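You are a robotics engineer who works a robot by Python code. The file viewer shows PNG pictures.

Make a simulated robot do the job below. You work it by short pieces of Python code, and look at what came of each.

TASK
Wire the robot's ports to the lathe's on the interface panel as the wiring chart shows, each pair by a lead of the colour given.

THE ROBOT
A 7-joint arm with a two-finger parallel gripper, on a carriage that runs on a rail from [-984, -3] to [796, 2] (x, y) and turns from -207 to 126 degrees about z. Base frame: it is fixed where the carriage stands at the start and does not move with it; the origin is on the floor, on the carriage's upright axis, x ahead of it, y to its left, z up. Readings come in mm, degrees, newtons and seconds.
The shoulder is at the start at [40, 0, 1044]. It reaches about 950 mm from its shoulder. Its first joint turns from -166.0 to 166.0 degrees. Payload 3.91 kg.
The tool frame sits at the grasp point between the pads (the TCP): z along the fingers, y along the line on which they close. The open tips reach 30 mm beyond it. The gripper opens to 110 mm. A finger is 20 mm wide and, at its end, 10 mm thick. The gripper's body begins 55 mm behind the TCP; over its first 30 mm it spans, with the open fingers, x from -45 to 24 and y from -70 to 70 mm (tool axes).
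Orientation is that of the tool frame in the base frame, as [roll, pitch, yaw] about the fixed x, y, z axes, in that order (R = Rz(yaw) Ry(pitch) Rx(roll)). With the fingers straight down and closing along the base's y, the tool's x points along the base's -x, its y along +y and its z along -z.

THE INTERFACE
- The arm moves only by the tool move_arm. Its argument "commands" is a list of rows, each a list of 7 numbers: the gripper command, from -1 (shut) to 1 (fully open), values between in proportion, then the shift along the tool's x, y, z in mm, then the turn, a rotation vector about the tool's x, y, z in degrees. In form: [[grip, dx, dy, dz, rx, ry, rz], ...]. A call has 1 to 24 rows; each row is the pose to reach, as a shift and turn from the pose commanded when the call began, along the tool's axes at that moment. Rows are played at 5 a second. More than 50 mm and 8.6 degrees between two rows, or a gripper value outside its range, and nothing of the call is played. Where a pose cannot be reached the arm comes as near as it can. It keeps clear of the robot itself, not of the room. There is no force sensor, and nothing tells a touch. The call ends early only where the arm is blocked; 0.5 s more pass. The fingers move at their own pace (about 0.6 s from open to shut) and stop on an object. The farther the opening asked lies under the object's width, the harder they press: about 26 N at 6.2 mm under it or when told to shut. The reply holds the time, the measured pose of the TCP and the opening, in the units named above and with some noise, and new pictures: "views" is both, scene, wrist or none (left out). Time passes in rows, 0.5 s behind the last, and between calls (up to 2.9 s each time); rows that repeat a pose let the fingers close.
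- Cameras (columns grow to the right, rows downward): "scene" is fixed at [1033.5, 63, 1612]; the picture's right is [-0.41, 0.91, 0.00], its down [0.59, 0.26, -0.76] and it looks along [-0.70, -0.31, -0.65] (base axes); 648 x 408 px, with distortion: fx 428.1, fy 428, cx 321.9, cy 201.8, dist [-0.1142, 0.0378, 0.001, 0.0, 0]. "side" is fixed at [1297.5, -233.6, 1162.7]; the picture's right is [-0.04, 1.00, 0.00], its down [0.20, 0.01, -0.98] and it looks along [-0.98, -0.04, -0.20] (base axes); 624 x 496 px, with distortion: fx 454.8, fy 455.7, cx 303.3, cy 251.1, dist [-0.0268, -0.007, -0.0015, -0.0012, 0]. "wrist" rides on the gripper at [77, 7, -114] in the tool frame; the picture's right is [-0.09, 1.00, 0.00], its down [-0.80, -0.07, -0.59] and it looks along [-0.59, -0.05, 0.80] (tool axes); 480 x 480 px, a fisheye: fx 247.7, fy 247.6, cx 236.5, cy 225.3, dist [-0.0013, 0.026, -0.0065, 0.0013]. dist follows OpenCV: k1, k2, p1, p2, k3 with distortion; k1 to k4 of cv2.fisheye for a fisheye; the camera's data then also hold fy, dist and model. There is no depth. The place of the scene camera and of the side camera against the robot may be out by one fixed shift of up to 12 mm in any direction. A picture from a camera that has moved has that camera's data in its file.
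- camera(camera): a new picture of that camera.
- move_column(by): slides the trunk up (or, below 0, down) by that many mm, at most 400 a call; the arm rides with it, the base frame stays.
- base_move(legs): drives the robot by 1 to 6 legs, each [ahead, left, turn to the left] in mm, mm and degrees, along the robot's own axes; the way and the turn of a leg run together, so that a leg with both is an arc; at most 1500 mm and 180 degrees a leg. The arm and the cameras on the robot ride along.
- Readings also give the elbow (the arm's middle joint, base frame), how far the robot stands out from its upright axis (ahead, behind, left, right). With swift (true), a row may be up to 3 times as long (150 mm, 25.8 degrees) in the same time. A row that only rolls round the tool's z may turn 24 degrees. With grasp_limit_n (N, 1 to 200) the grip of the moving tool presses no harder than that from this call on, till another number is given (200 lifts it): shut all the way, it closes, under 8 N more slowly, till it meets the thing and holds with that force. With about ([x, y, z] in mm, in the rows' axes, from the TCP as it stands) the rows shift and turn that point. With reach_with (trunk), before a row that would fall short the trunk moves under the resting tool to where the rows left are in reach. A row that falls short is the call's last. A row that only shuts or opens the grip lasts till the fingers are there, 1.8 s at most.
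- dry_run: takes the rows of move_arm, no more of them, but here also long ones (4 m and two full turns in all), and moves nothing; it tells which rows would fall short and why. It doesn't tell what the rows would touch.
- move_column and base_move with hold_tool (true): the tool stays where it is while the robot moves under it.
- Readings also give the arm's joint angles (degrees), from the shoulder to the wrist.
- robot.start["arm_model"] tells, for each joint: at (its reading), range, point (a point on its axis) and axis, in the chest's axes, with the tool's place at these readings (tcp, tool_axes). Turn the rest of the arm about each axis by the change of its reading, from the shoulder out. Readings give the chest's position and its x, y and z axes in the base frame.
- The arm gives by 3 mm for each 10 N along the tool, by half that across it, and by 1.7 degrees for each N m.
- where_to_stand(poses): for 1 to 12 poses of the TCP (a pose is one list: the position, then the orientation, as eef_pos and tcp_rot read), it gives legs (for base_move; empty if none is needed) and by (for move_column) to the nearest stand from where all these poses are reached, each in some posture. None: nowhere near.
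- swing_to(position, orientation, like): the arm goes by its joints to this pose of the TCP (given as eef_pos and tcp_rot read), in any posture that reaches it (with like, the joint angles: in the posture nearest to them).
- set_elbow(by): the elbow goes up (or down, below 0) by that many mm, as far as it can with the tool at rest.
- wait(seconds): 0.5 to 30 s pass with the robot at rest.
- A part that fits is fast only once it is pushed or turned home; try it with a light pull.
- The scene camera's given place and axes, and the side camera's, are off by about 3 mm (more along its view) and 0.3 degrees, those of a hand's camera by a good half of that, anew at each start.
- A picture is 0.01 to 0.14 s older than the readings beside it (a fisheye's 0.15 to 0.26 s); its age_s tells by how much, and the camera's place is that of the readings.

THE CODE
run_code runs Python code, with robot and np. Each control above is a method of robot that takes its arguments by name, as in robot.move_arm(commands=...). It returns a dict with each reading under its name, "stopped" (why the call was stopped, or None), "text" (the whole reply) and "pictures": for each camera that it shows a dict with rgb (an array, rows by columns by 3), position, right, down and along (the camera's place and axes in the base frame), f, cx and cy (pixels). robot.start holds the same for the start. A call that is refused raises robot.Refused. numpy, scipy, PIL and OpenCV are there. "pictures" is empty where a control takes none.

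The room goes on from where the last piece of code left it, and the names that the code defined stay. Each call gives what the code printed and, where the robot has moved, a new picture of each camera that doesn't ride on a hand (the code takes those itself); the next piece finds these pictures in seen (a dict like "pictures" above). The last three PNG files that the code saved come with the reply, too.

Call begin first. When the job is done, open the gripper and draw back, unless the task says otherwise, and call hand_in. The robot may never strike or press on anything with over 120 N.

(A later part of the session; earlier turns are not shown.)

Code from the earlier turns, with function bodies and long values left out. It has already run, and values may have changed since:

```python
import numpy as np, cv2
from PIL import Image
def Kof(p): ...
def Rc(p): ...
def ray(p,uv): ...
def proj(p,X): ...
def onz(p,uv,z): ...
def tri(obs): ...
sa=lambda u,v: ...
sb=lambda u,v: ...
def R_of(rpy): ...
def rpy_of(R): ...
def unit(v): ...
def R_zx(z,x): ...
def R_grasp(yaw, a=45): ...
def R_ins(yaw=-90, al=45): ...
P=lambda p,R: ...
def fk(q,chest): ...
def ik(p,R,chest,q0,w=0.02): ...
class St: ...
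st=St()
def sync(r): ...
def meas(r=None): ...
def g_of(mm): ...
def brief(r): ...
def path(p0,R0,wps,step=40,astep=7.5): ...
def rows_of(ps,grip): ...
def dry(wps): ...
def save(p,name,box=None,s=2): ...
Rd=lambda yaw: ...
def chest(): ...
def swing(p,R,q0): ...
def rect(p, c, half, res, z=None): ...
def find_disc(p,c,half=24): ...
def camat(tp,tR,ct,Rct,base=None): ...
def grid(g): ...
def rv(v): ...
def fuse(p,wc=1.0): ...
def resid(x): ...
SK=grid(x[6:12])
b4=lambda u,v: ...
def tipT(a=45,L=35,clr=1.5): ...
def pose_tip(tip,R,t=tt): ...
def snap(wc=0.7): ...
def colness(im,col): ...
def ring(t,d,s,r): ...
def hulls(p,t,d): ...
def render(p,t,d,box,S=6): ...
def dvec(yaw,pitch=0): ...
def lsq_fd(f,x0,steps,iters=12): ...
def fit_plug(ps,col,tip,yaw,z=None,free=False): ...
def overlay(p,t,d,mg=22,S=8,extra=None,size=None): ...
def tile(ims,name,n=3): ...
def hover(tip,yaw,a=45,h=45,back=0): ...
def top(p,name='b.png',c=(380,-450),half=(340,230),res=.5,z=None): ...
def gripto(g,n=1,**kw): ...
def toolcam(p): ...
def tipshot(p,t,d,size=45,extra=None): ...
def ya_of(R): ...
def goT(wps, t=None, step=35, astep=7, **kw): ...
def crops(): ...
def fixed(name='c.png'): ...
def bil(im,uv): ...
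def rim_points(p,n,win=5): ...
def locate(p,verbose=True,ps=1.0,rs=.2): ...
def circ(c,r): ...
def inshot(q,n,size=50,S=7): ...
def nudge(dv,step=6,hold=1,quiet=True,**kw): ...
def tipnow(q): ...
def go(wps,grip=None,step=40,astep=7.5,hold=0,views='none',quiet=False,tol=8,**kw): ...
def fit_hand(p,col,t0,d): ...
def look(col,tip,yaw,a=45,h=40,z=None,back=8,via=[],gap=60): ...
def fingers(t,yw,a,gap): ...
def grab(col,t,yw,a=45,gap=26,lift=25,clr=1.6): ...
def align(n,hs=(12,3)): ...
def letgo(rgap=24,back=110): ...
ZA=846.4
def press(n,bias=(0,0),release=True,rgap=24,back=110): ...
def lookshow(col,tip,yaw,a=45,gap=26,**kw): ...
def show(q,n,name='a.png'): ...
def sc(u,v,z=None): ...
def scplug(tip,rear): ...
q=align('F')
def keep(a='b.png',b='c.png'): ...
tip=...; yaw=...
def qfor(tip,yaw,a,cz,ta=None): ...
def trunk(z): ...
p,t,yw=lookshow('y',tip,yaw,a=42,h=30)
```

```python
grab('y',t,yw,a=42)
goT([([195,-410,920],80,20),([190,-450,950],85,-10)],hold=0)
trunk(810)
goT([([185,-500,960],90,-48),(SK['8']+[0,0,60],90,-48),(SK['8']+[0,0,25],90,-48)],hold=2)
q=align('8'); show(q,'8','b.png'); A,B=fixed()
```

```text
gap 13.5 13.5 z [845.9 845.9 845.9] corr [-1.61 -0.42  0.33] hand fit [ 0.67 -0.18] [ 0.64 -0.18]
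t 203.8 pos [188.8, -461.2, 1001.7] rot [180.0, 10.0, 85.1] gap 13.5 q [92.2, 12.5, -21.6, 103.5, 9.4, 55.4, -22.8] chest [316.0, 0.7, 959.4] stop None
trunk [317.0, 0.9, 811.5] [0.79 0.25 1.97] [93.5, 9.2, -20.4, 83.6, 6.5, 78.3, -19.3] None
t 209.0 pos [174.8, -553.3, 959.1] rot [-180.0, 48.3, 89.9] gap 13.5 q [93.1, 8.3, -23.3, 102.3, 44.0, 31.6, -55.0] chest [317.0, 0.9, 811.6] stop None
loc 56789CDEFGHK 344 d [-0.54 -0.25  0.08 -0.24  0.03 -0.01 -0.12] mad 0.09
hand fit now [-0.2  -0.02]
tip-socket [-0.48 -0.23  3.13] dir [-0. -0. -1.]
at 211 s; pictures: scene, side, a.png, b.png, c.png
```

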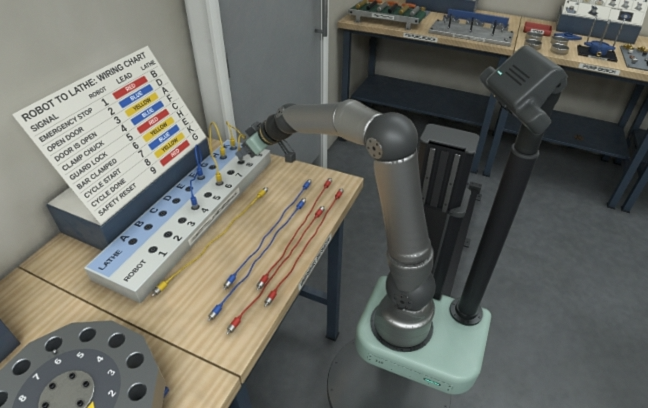

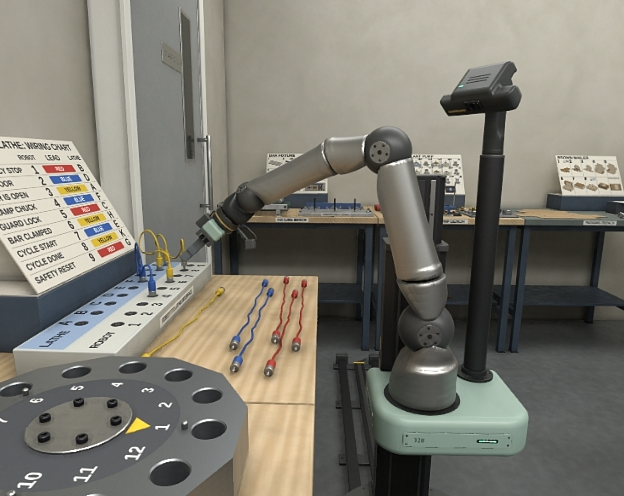

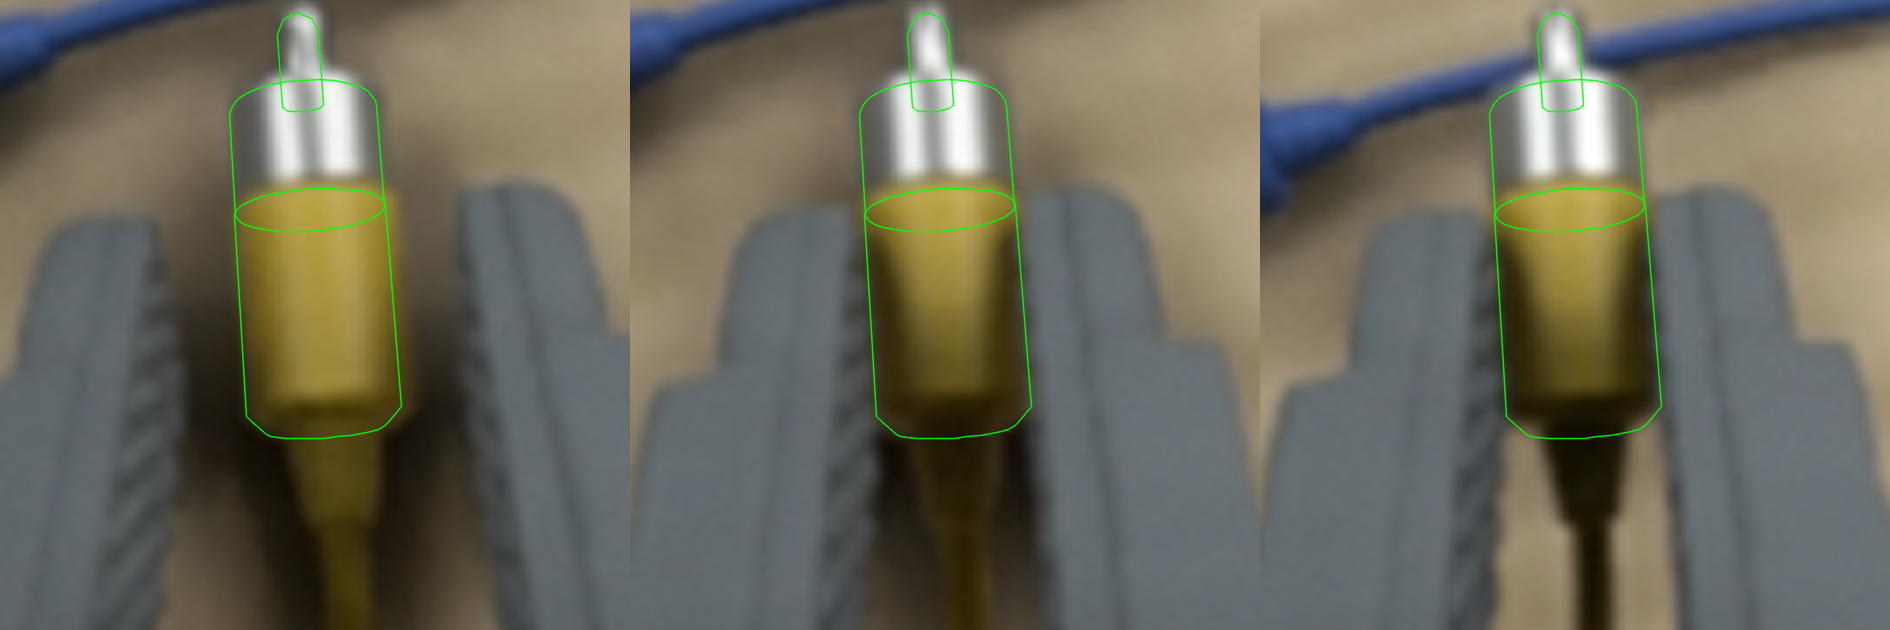

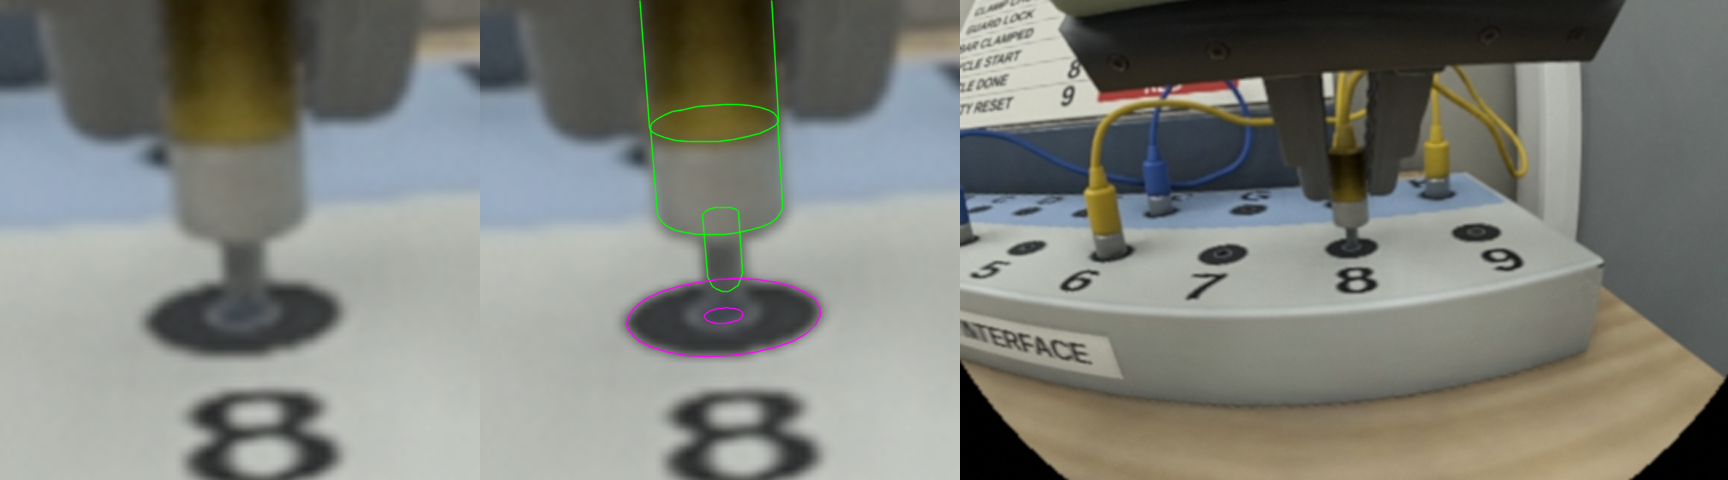

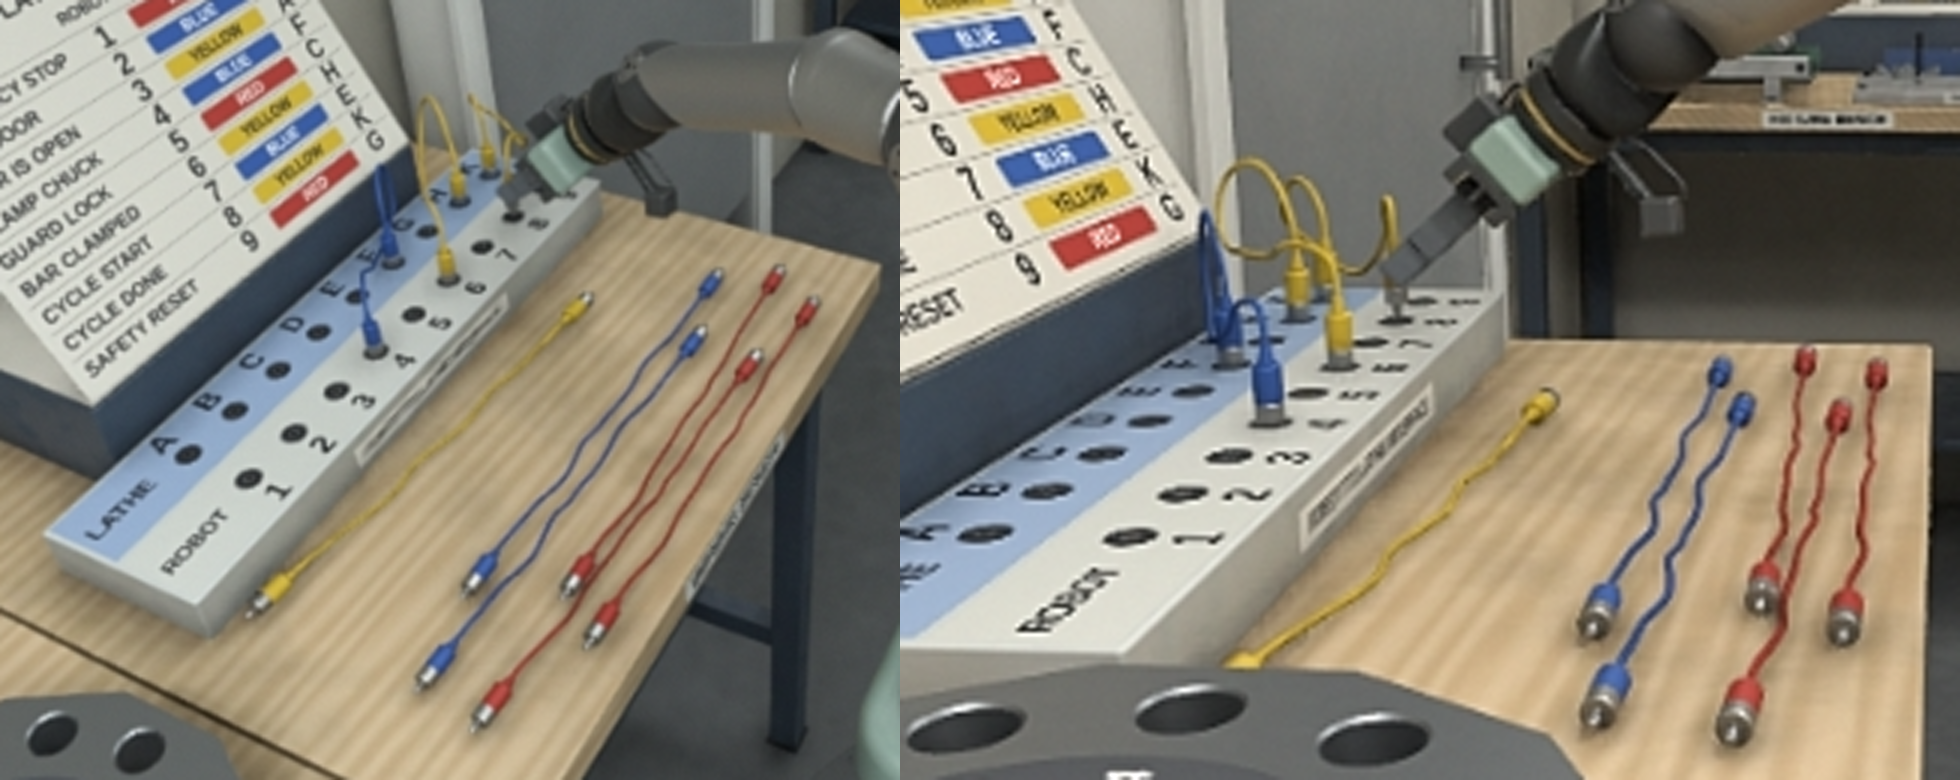

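```python
def survey(x=360):
    goT([([x,-440,1030],90,-5)],hold=2,grip=1,quiet=True)
    p=snap(); top(p,'a.png',c=(380,-410),half=(350,180),res=.5); return p
if press('8'):
    goT([([200,-470,1020],90,-25)],quiet=True); p=survey(); A,B=fixed()
```

```text
cmd -6.5 tip [ 0.14 -0.84 -2.66] hand [-0.35 -0.16] rot [-0.9   0.1  -0.22] 13.5
cmd -17.0 tip [ 0.08 -0.88 -8.5 ] hand [-0.31 -0.16] rot [-1.42  0.04 -0.2 ] 13.5
cmd -19.5 tip [ 0.07 -0.94 -8.51] hand [-0.32 -0.11] rot [-1.76  0.03 -0.22] 13.5
cmd -6.5 tip [ 0.05 -0.87 -8.55] hand [-0.32 -0.18] rot [-0.68  0.05 -0.15] 13.5
SEATED 8
at 223 s; pictures: scene, side, b.png, a.png, c.png
```

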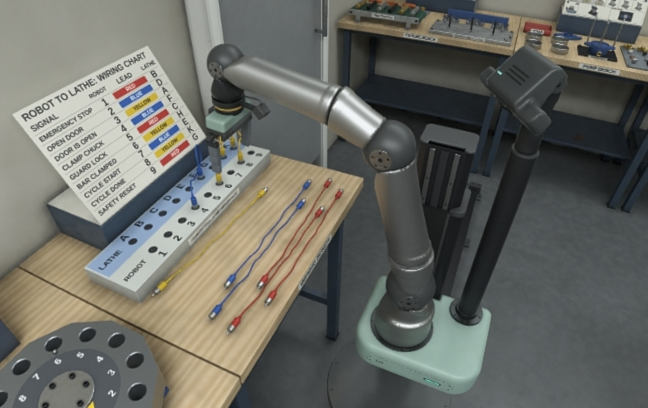

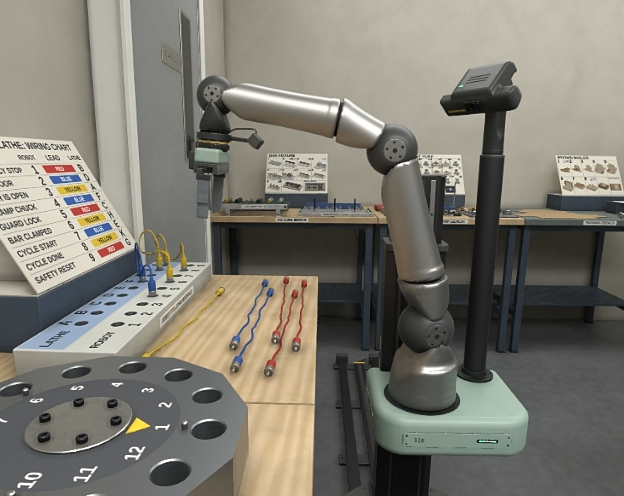

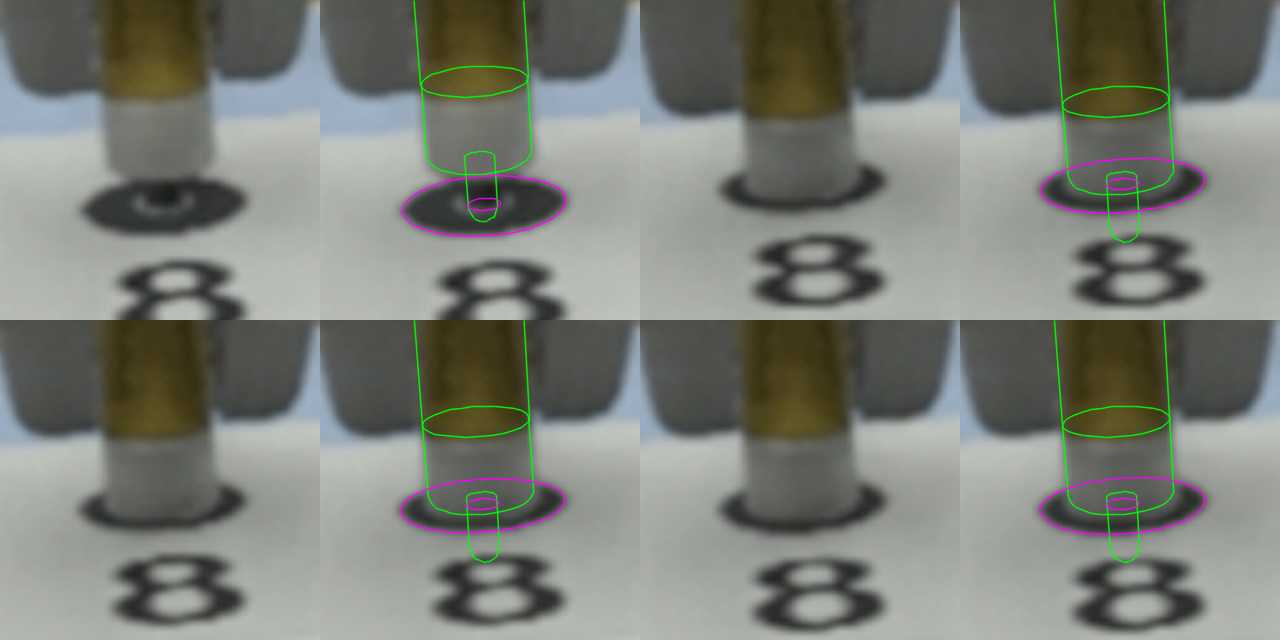

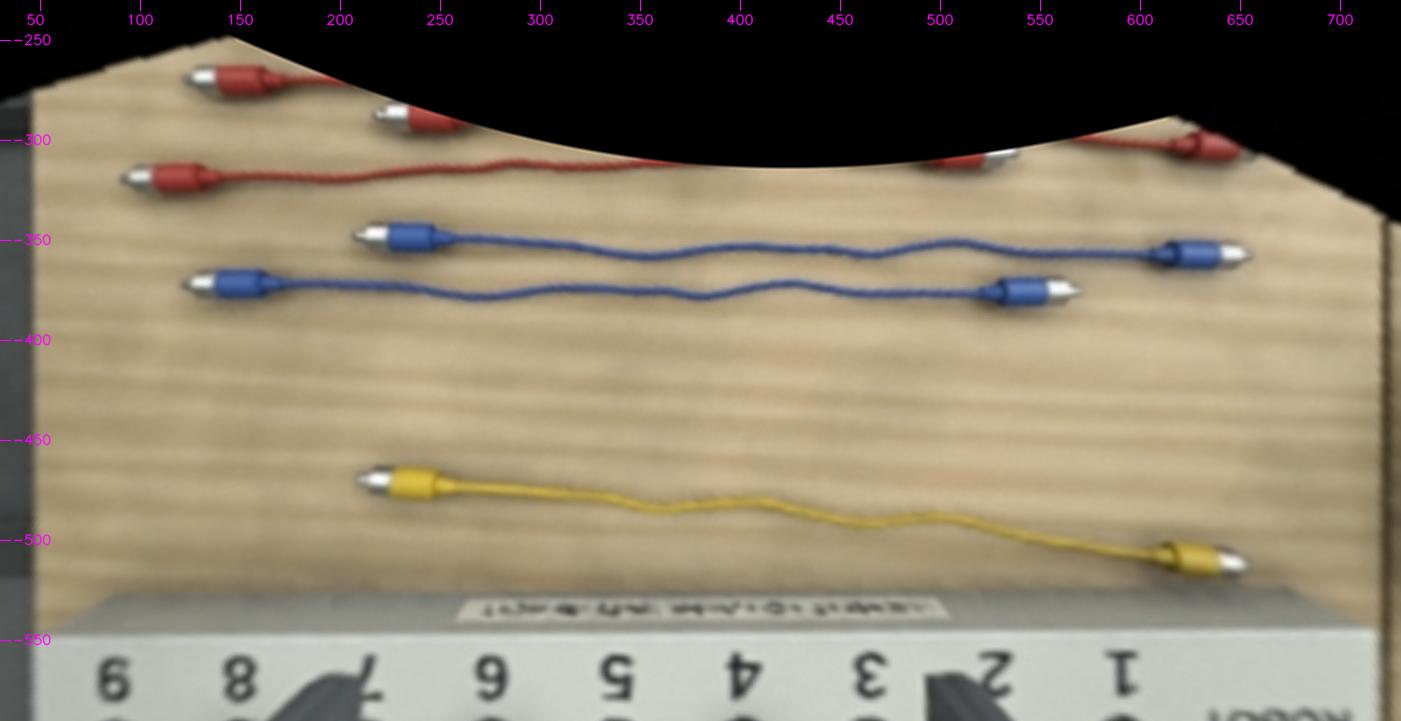

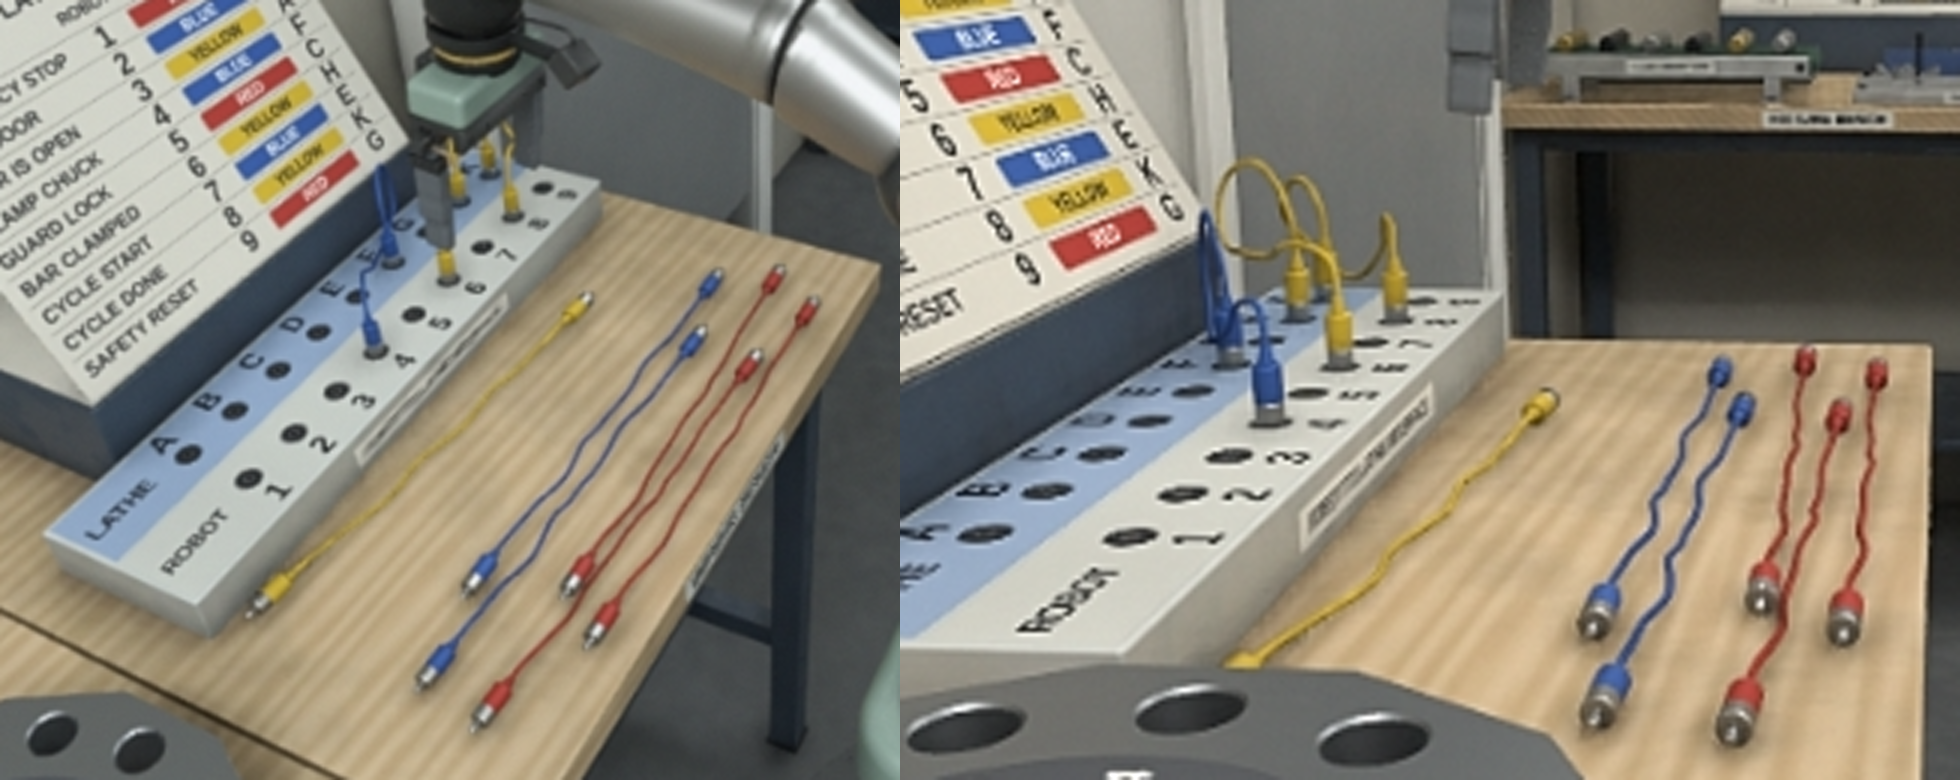

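```python
def pathT(wps,t=None,step=35,astep=7):
    t=st.tt if t is None else t
    a=np.r_[st.p+st.R@t,ya_of(st.R)]; out=[]
    for w in wps:
        b=np.r_[w[0],w[1],w[2]].astype(float)
        ang=np.hypot(b[3]-a[3],b[4]-a[4])
        n=max(1,int(np.ceil(max(np.linalg.norm(b[:3]-a[:3])/(w[3] if len(w)>3 else step),ang/astep))))
        for i in range(1,n+1):
            c=a+(b-a)*i/n; R=R_grasp(c[3],c[4]); out.append((c[:3]-R@t,R))
        a=b
    return out
def goT(wps,t=None,step=35,astep=7,**kw):
    out=pathT(wps,t,step,astep)
    if len(out)>3:
        idx=sorted(set(np.linspace(0,len(out)-1,min(len(out),24)).round().astype(int)))
        txt=dry([out[i] for i in idx])
        if 'every row is in reach' not in txt: print(txt); raise RuntimeError('dry run')
    return go(out,step=49,astep=8.5,**kw)
p,t,yw=lookshow('r',(91,-319),180,a=46,via=[([200,-360,980],140,15)])
grab('r',t,yw,a=46)
goT([([170,-340,960],165,25),([260,-400,1060],115,-20),([230,-470,1060],92,-40),([140,-490,1000],90,-44),([119,-520,930],90,-44),([119,-545,905],90,-44,20),(SK['9']+[0,0,15],90,-44,15)],hold=2)
q=align('9',(8,3)); show(q,'9','b.png'); A,B=fixed()
```

```text
t 226.2 pos [150.8, -320.2, 908.7] rot [-180.0, -45.9, 180.0] gap 59.7 q [91.3, -6.9, -8.5, 125.8, -53.2, 64.0, -73.8] chest [316.3, 1.1, 811.6] stop None
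plug [  91.8  -319.75  846.4 ] 181.9 err 16.9
gap 13.5 13.5 z [846.5 846.5 846.5] corr [-0.57  0.05  0.43] hand fit [-0.37 -0.05] [-0.28  0.02]
t 237.1 pos [120.0, -555.1, 948.4] rot [-179.8, 44.0, 90.2] gap 13.5 q [101.4, 13.9, -21.9, 95.0, 43.1, 40.0, -57.1] chest [316.3, 1.0, 811.3] stop None
loc 56789DEFGH 261 d [ 0.29 -1.18 -0.28 -0.13 -0.04  0.12 -0.1 ] mad 0.1
hand fit now [-0.28 -0.06]
tip-socket [-0.57  0.59  2.84] dir [-0. -0. -1.]
at 239 s; pictures: scene, side, a.png, b.png, c.png
```

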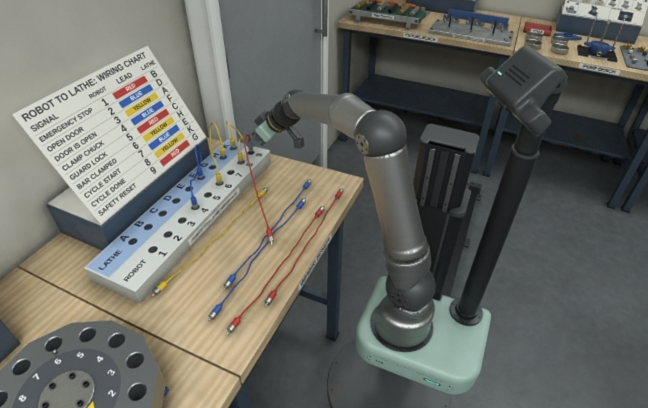

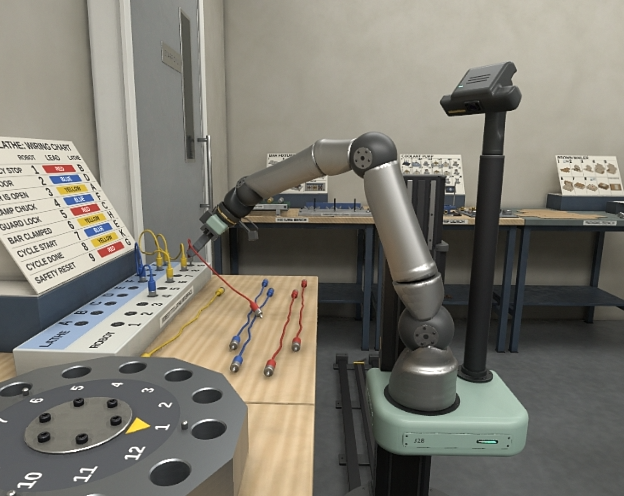

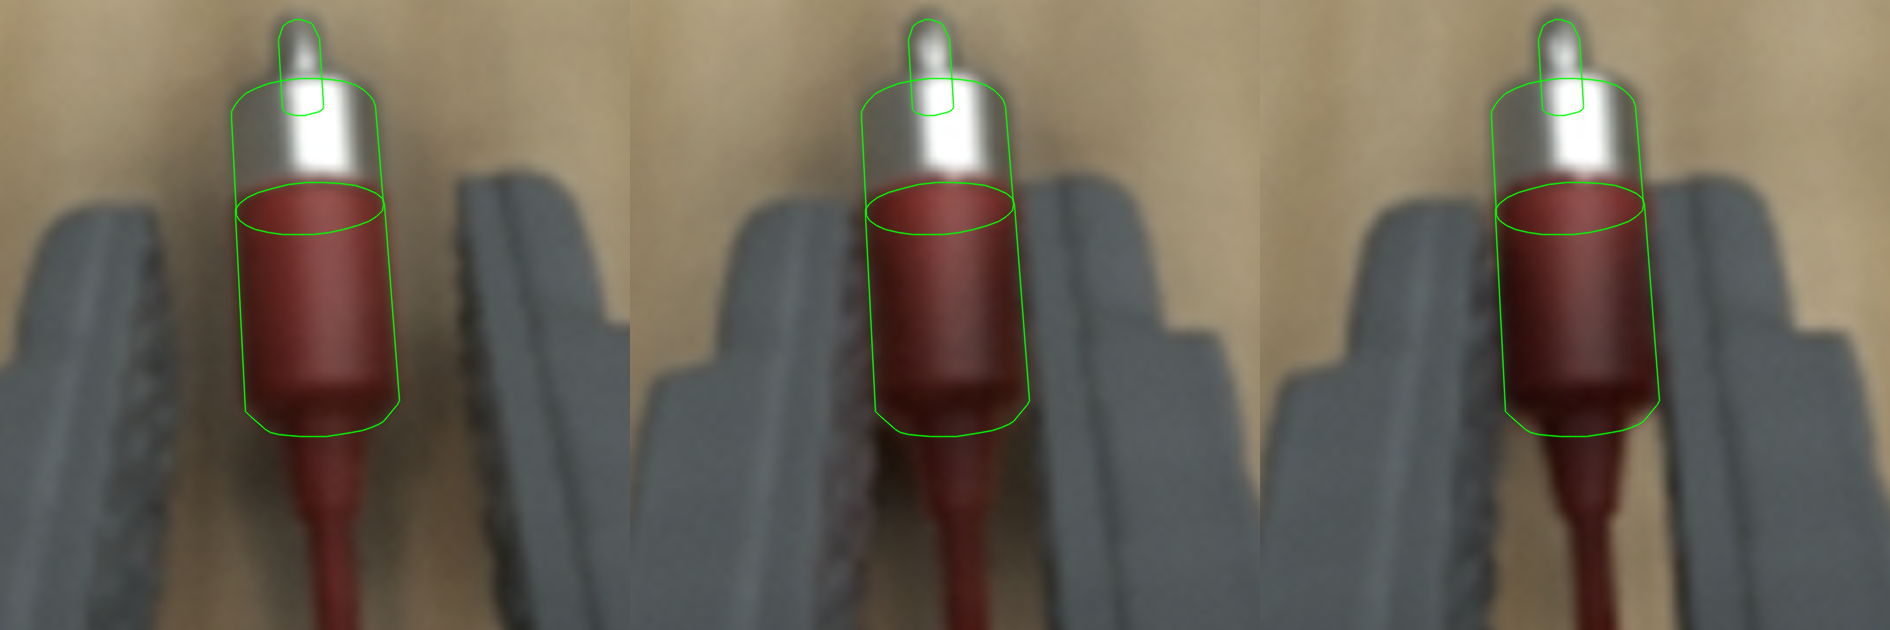

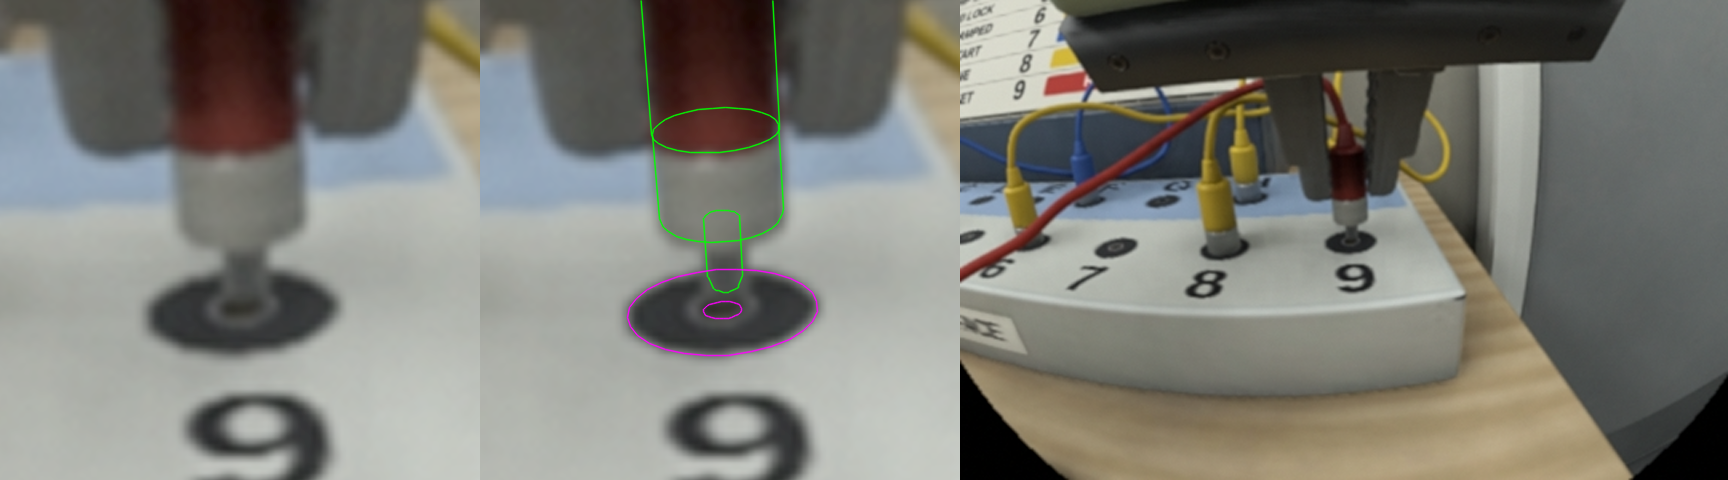

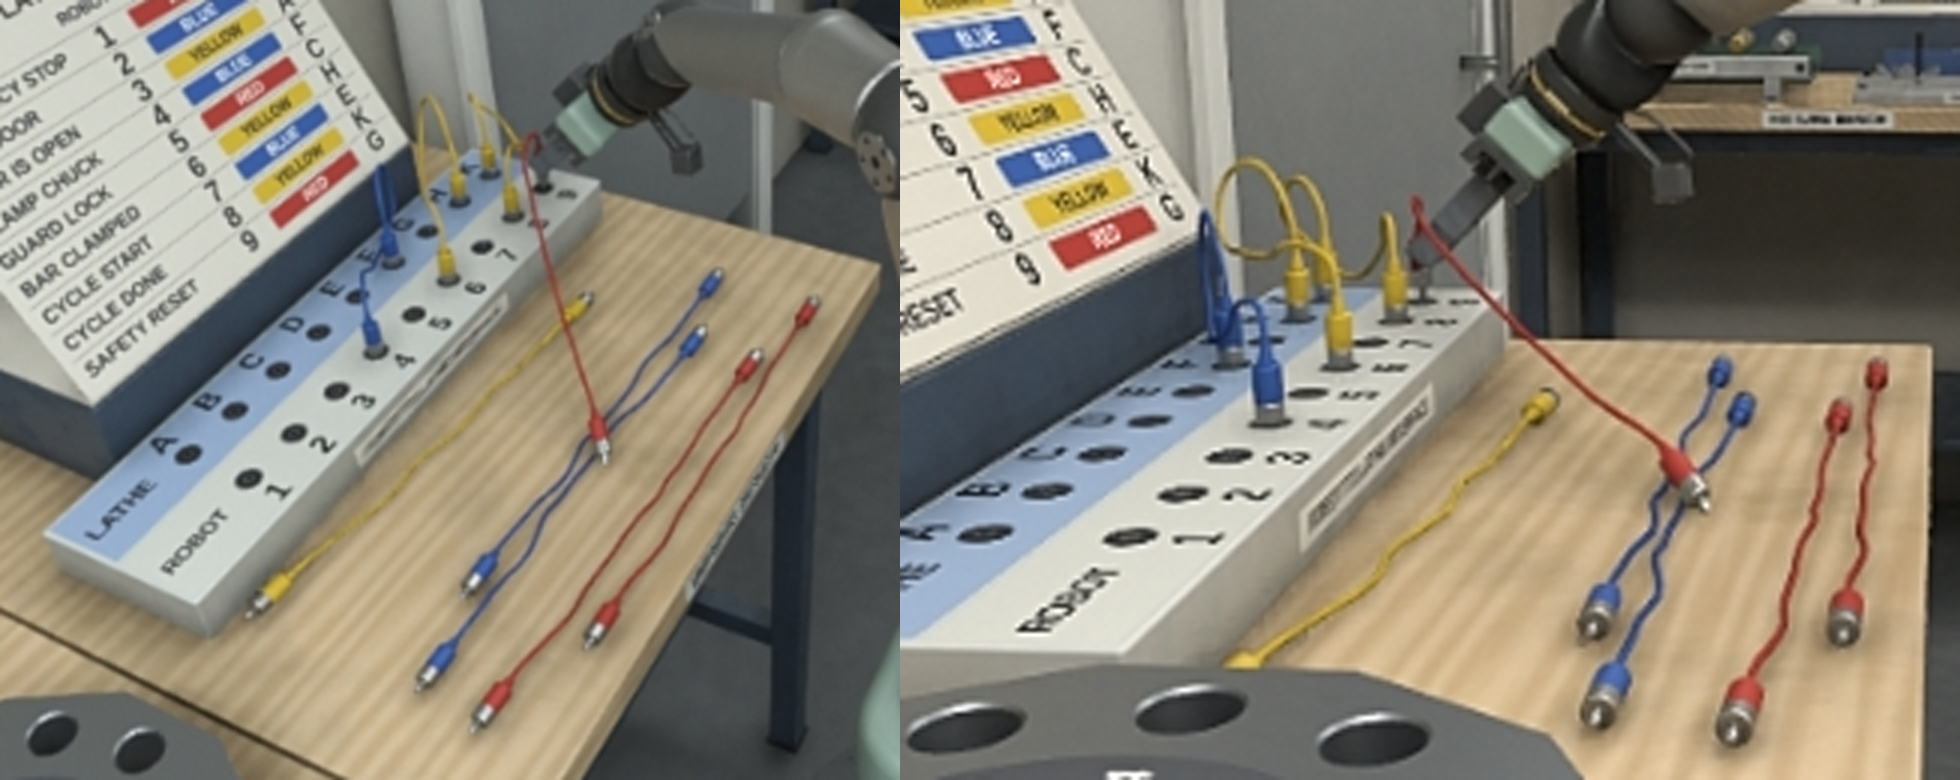

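```python
if press('9'):
    keep()
    A,B=fixed('z.png')
    tip,yaw=scplug((604,462),(597,412))
    c=np.r_[tip,ZA]-dvec(yaw)*25
    ps=[]
    goT([([220,-450,1000],90,-15),(c+[0,0,75]+dvec(yaw+50)*40,yaw+50,5)],hold=2,grip=g_of(90)); ps.append(snap())
    goT([(c+[0,0,75]+dvec(yaw-50)*40,yaw-50,10)],hold=2); ps.append(snap())
    goT([(c+[0,0,45]+dvec(yaw)*15,yaw,45)],hold=2); ps.append(snap())
    t,yw,d,e=fit_plug(ps[2],'r',tip,yaw,z=850); print(t,yw,e)
    t,yw,d,e=fit_plug(ps,'r',t,yw,z=850,free=True); print(t,yw,d,e)
    tile([overlay(p,t,d,S=6,size=50) for p in ps],'a.png')
```

```text
cmd -6.5 tip [ 0.11 -0.55 -2.29] hand [-0.41 -0.1 ] rot [-0.6   0.09  0.15] 13.5
cmd -17.0 tip [ 0.14 -0.93 -8.5 ] hand [-0.33 -0.19] rot [-1.08  0.07  0.21] 13.5
cmd -19.5 tip [ 0.1  -0.87 -8.48] hand [-0.39 -0.18] rot [-1.39  0.16  0.15] 13.5
cmd -6.5 tip [ 0.09 -0.91 -8.57] hand [-0.3  -0.15] rot [-0.23  0.02  0.25] 13.5
SEATED 9
from scene [ 401.58 -348.5   846.4 ] 35
t 250.1 pos [382.8, -344.1, 970.2] rot [-179.7, -4.8, 84.9] gap 89.3 q [76.5, -5.4, -8.6, 104.3, -0.1, 85.8, 10.1] chest [316.5, 0.3, 810.2] stop None
t 253.6 pos [395.8, -366.3, 967.5] rot [180.0, -9.8, -15.1] gap 89.3 q [85.9, -6.3, -2.9, 105.9, 9.3, 77.6, 104.6] chest [316.5, 0.3, 810.1] stop None
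t 256.1 pos [353.9, -380.9, 915.3] rot [179.7, -44.9, 34.9] gap 89.3 q [93.0, 15.3, -13.9, 98.4, 30.1, 103.6, 34.9] chest [316.5, 0.3, 810.1] stop None
[ 401.9  -343.38  850.  ] 41.71279928062988 8.355311393737793
[ 398.   -347.35  842.67] 41.66203425250596 [ 0.66  0.59 -0.47] 58.31956874268852
at 256 s; pictures: scene, side, c.png, z.png, a.png
```

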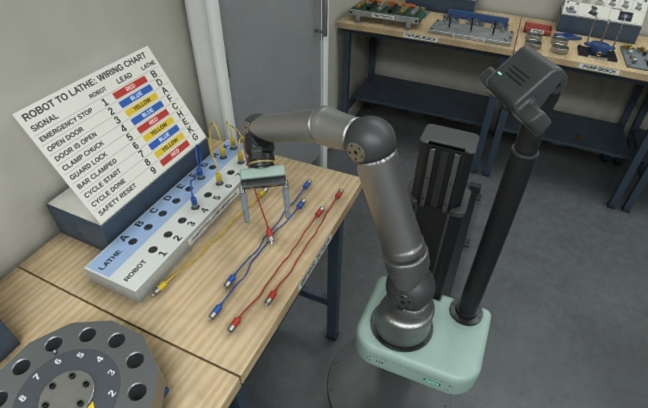

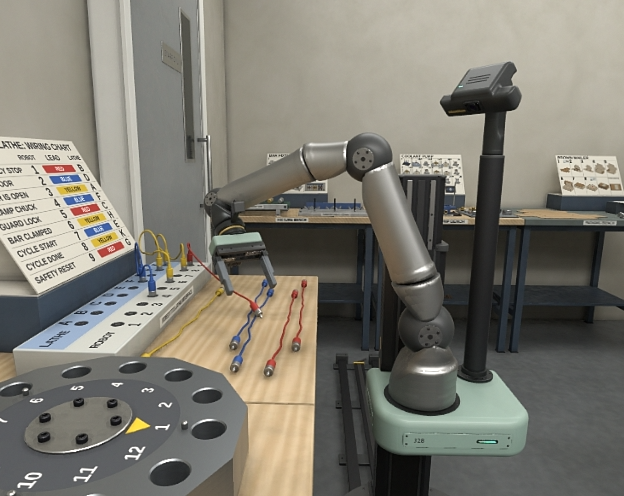

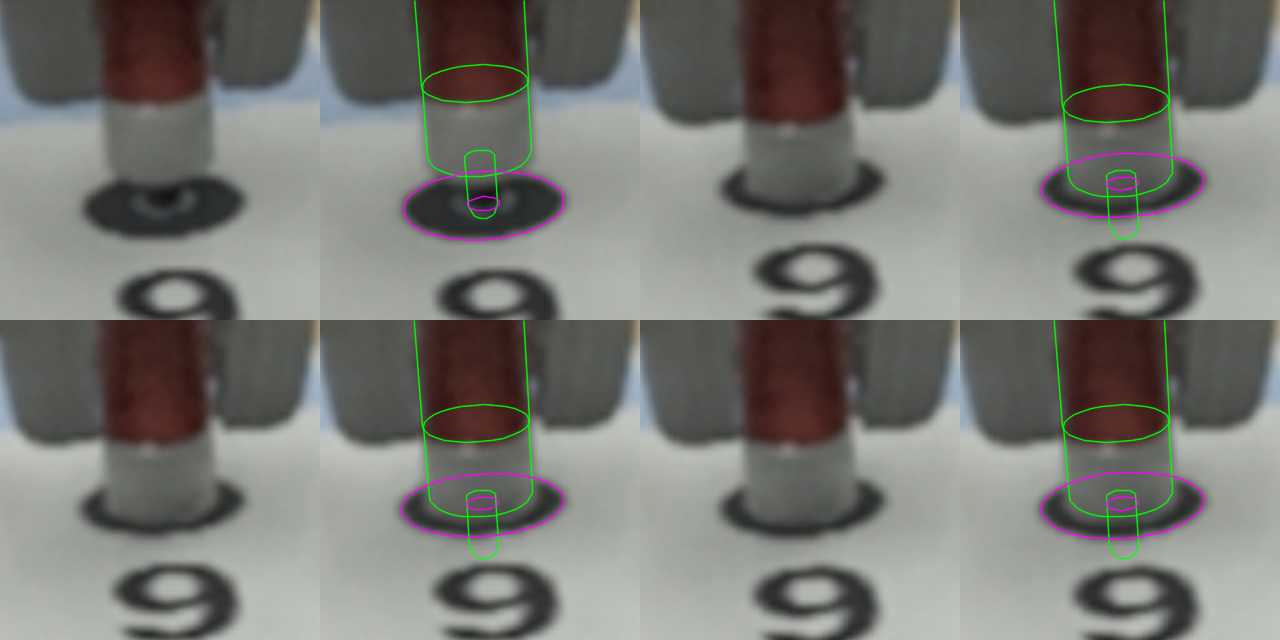

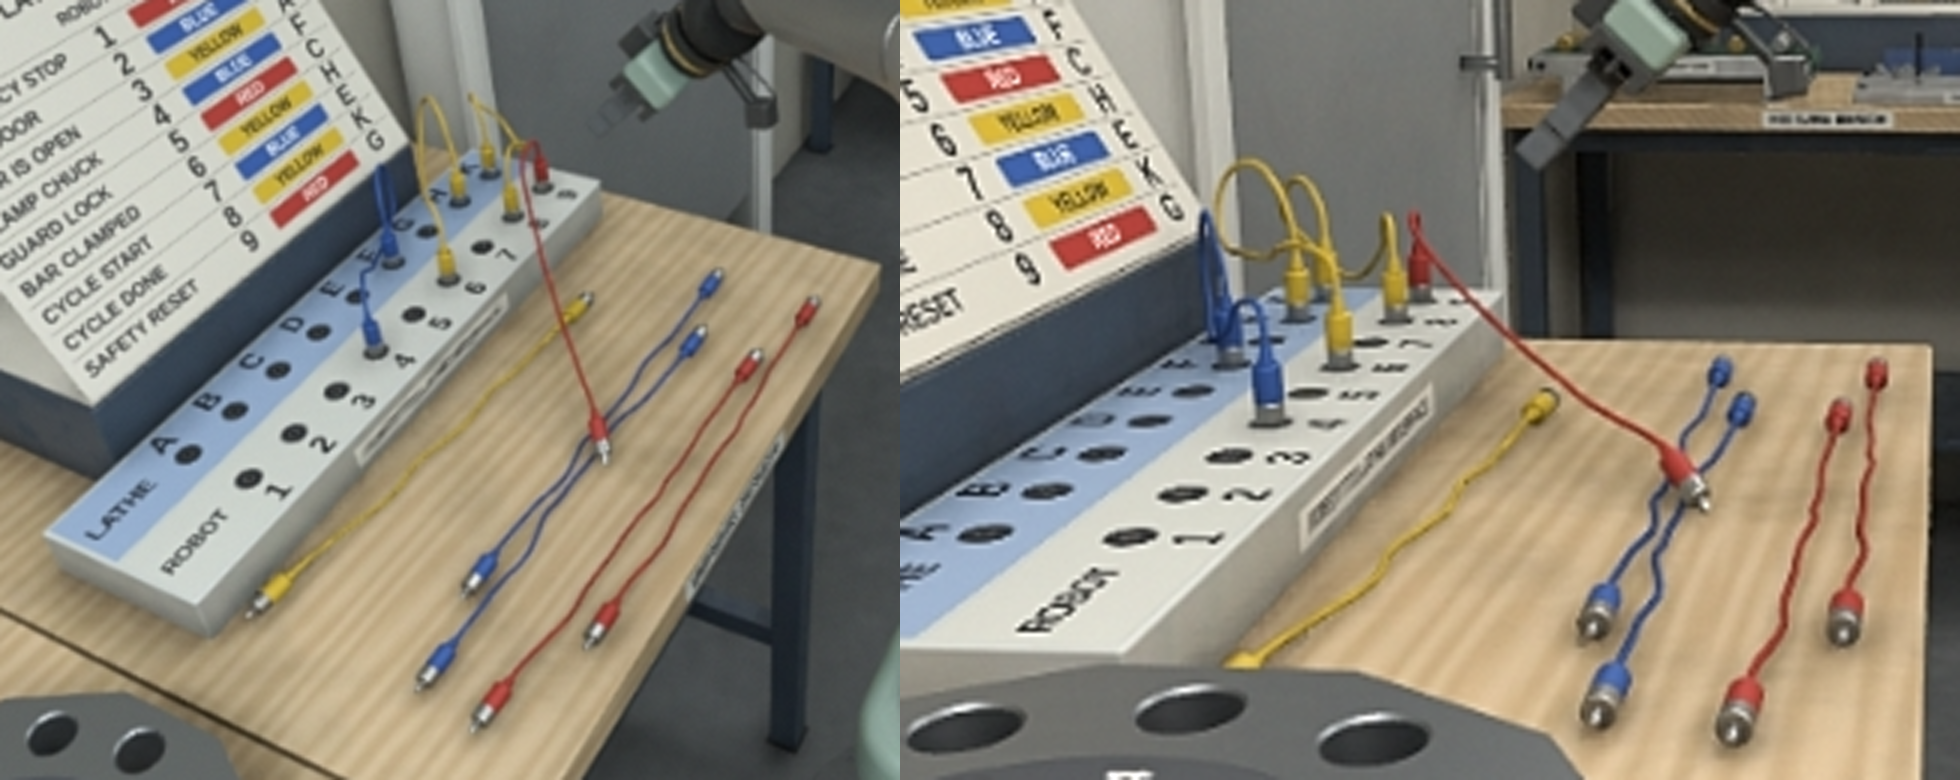

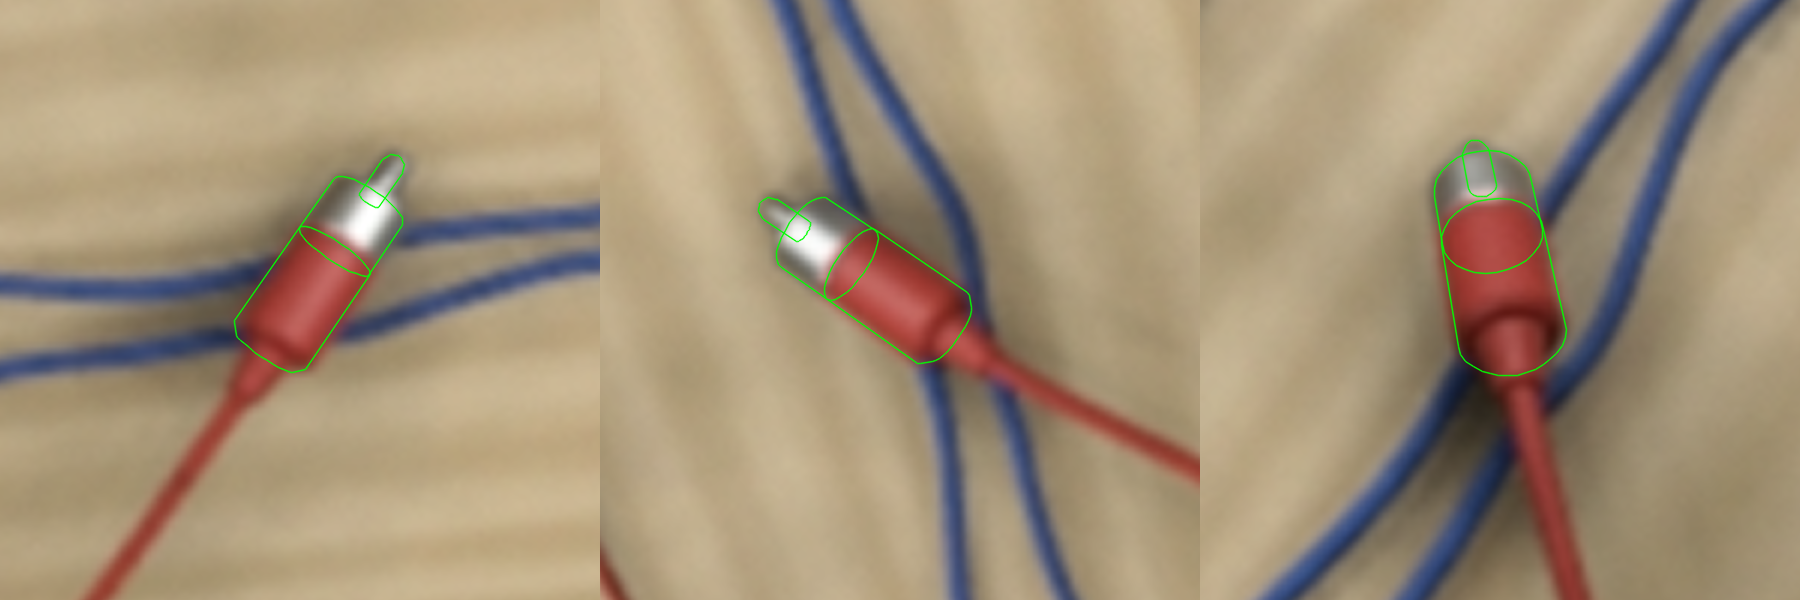

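```python
def relocate_grab(t,yw,pitch,gap=26,a=45):
    st.tt,st.dt=tipT(a,34.5,1.0); st.a=a
    goT([(t+[0,0,25],yw,a+pitch)],grip=g_of(gap),hold=2,quiet=True)
    p=snap(1); e=(t+[0,0,25])-(p['fp']+p['fR']@st.tt)
    nudge(e+[0,0,-24.5],step=8,hold=2); pa=snap(0)
    r=gripto(-1,2); pb=snap(0); nudge([0,0,20],step=8,hold=1); pc=snap()
    print('gap',r['finger_gap'],st.last['finger_gap'])
    tile([tipshot(toolcam(x),st.tt,st.dt) for x in (pa,pb,pc)],'a.png')
def laydown(tip,yaw,a=45):
    tip=np.r_[tip,ZA]
    goT([(tip+[0,0,25],yaw,a),(tip+[0,0,2.5],yaw,a,8)],hold=1,quiet=True)
    gripto(g_of(24),2); nudge([0,0,30],step=10)
st.col='r'
relocate_grab(t,yw,-26)
laydown((372,-418),30)
p,t,yw=lookshow('r',(372,-418),30,a=52,h=35); A,B=fixed()
```

```text
gap 13.5 13.5
t 265.1 pos [319.4, -448.8, 902.4] rot [179.8, -51.7, 30.2] gap 60.3 q [98.8, 28.3, -13.6, 84.4, 36.9, 110.7, 36.1] chest [316.3, 0.6, 810.8] stop None
plug [ 384.46 -386.3   846.4 ] 54.5 err 20.5
at 265 s; pictures: scene, side, a.png, b.png, c.png
```

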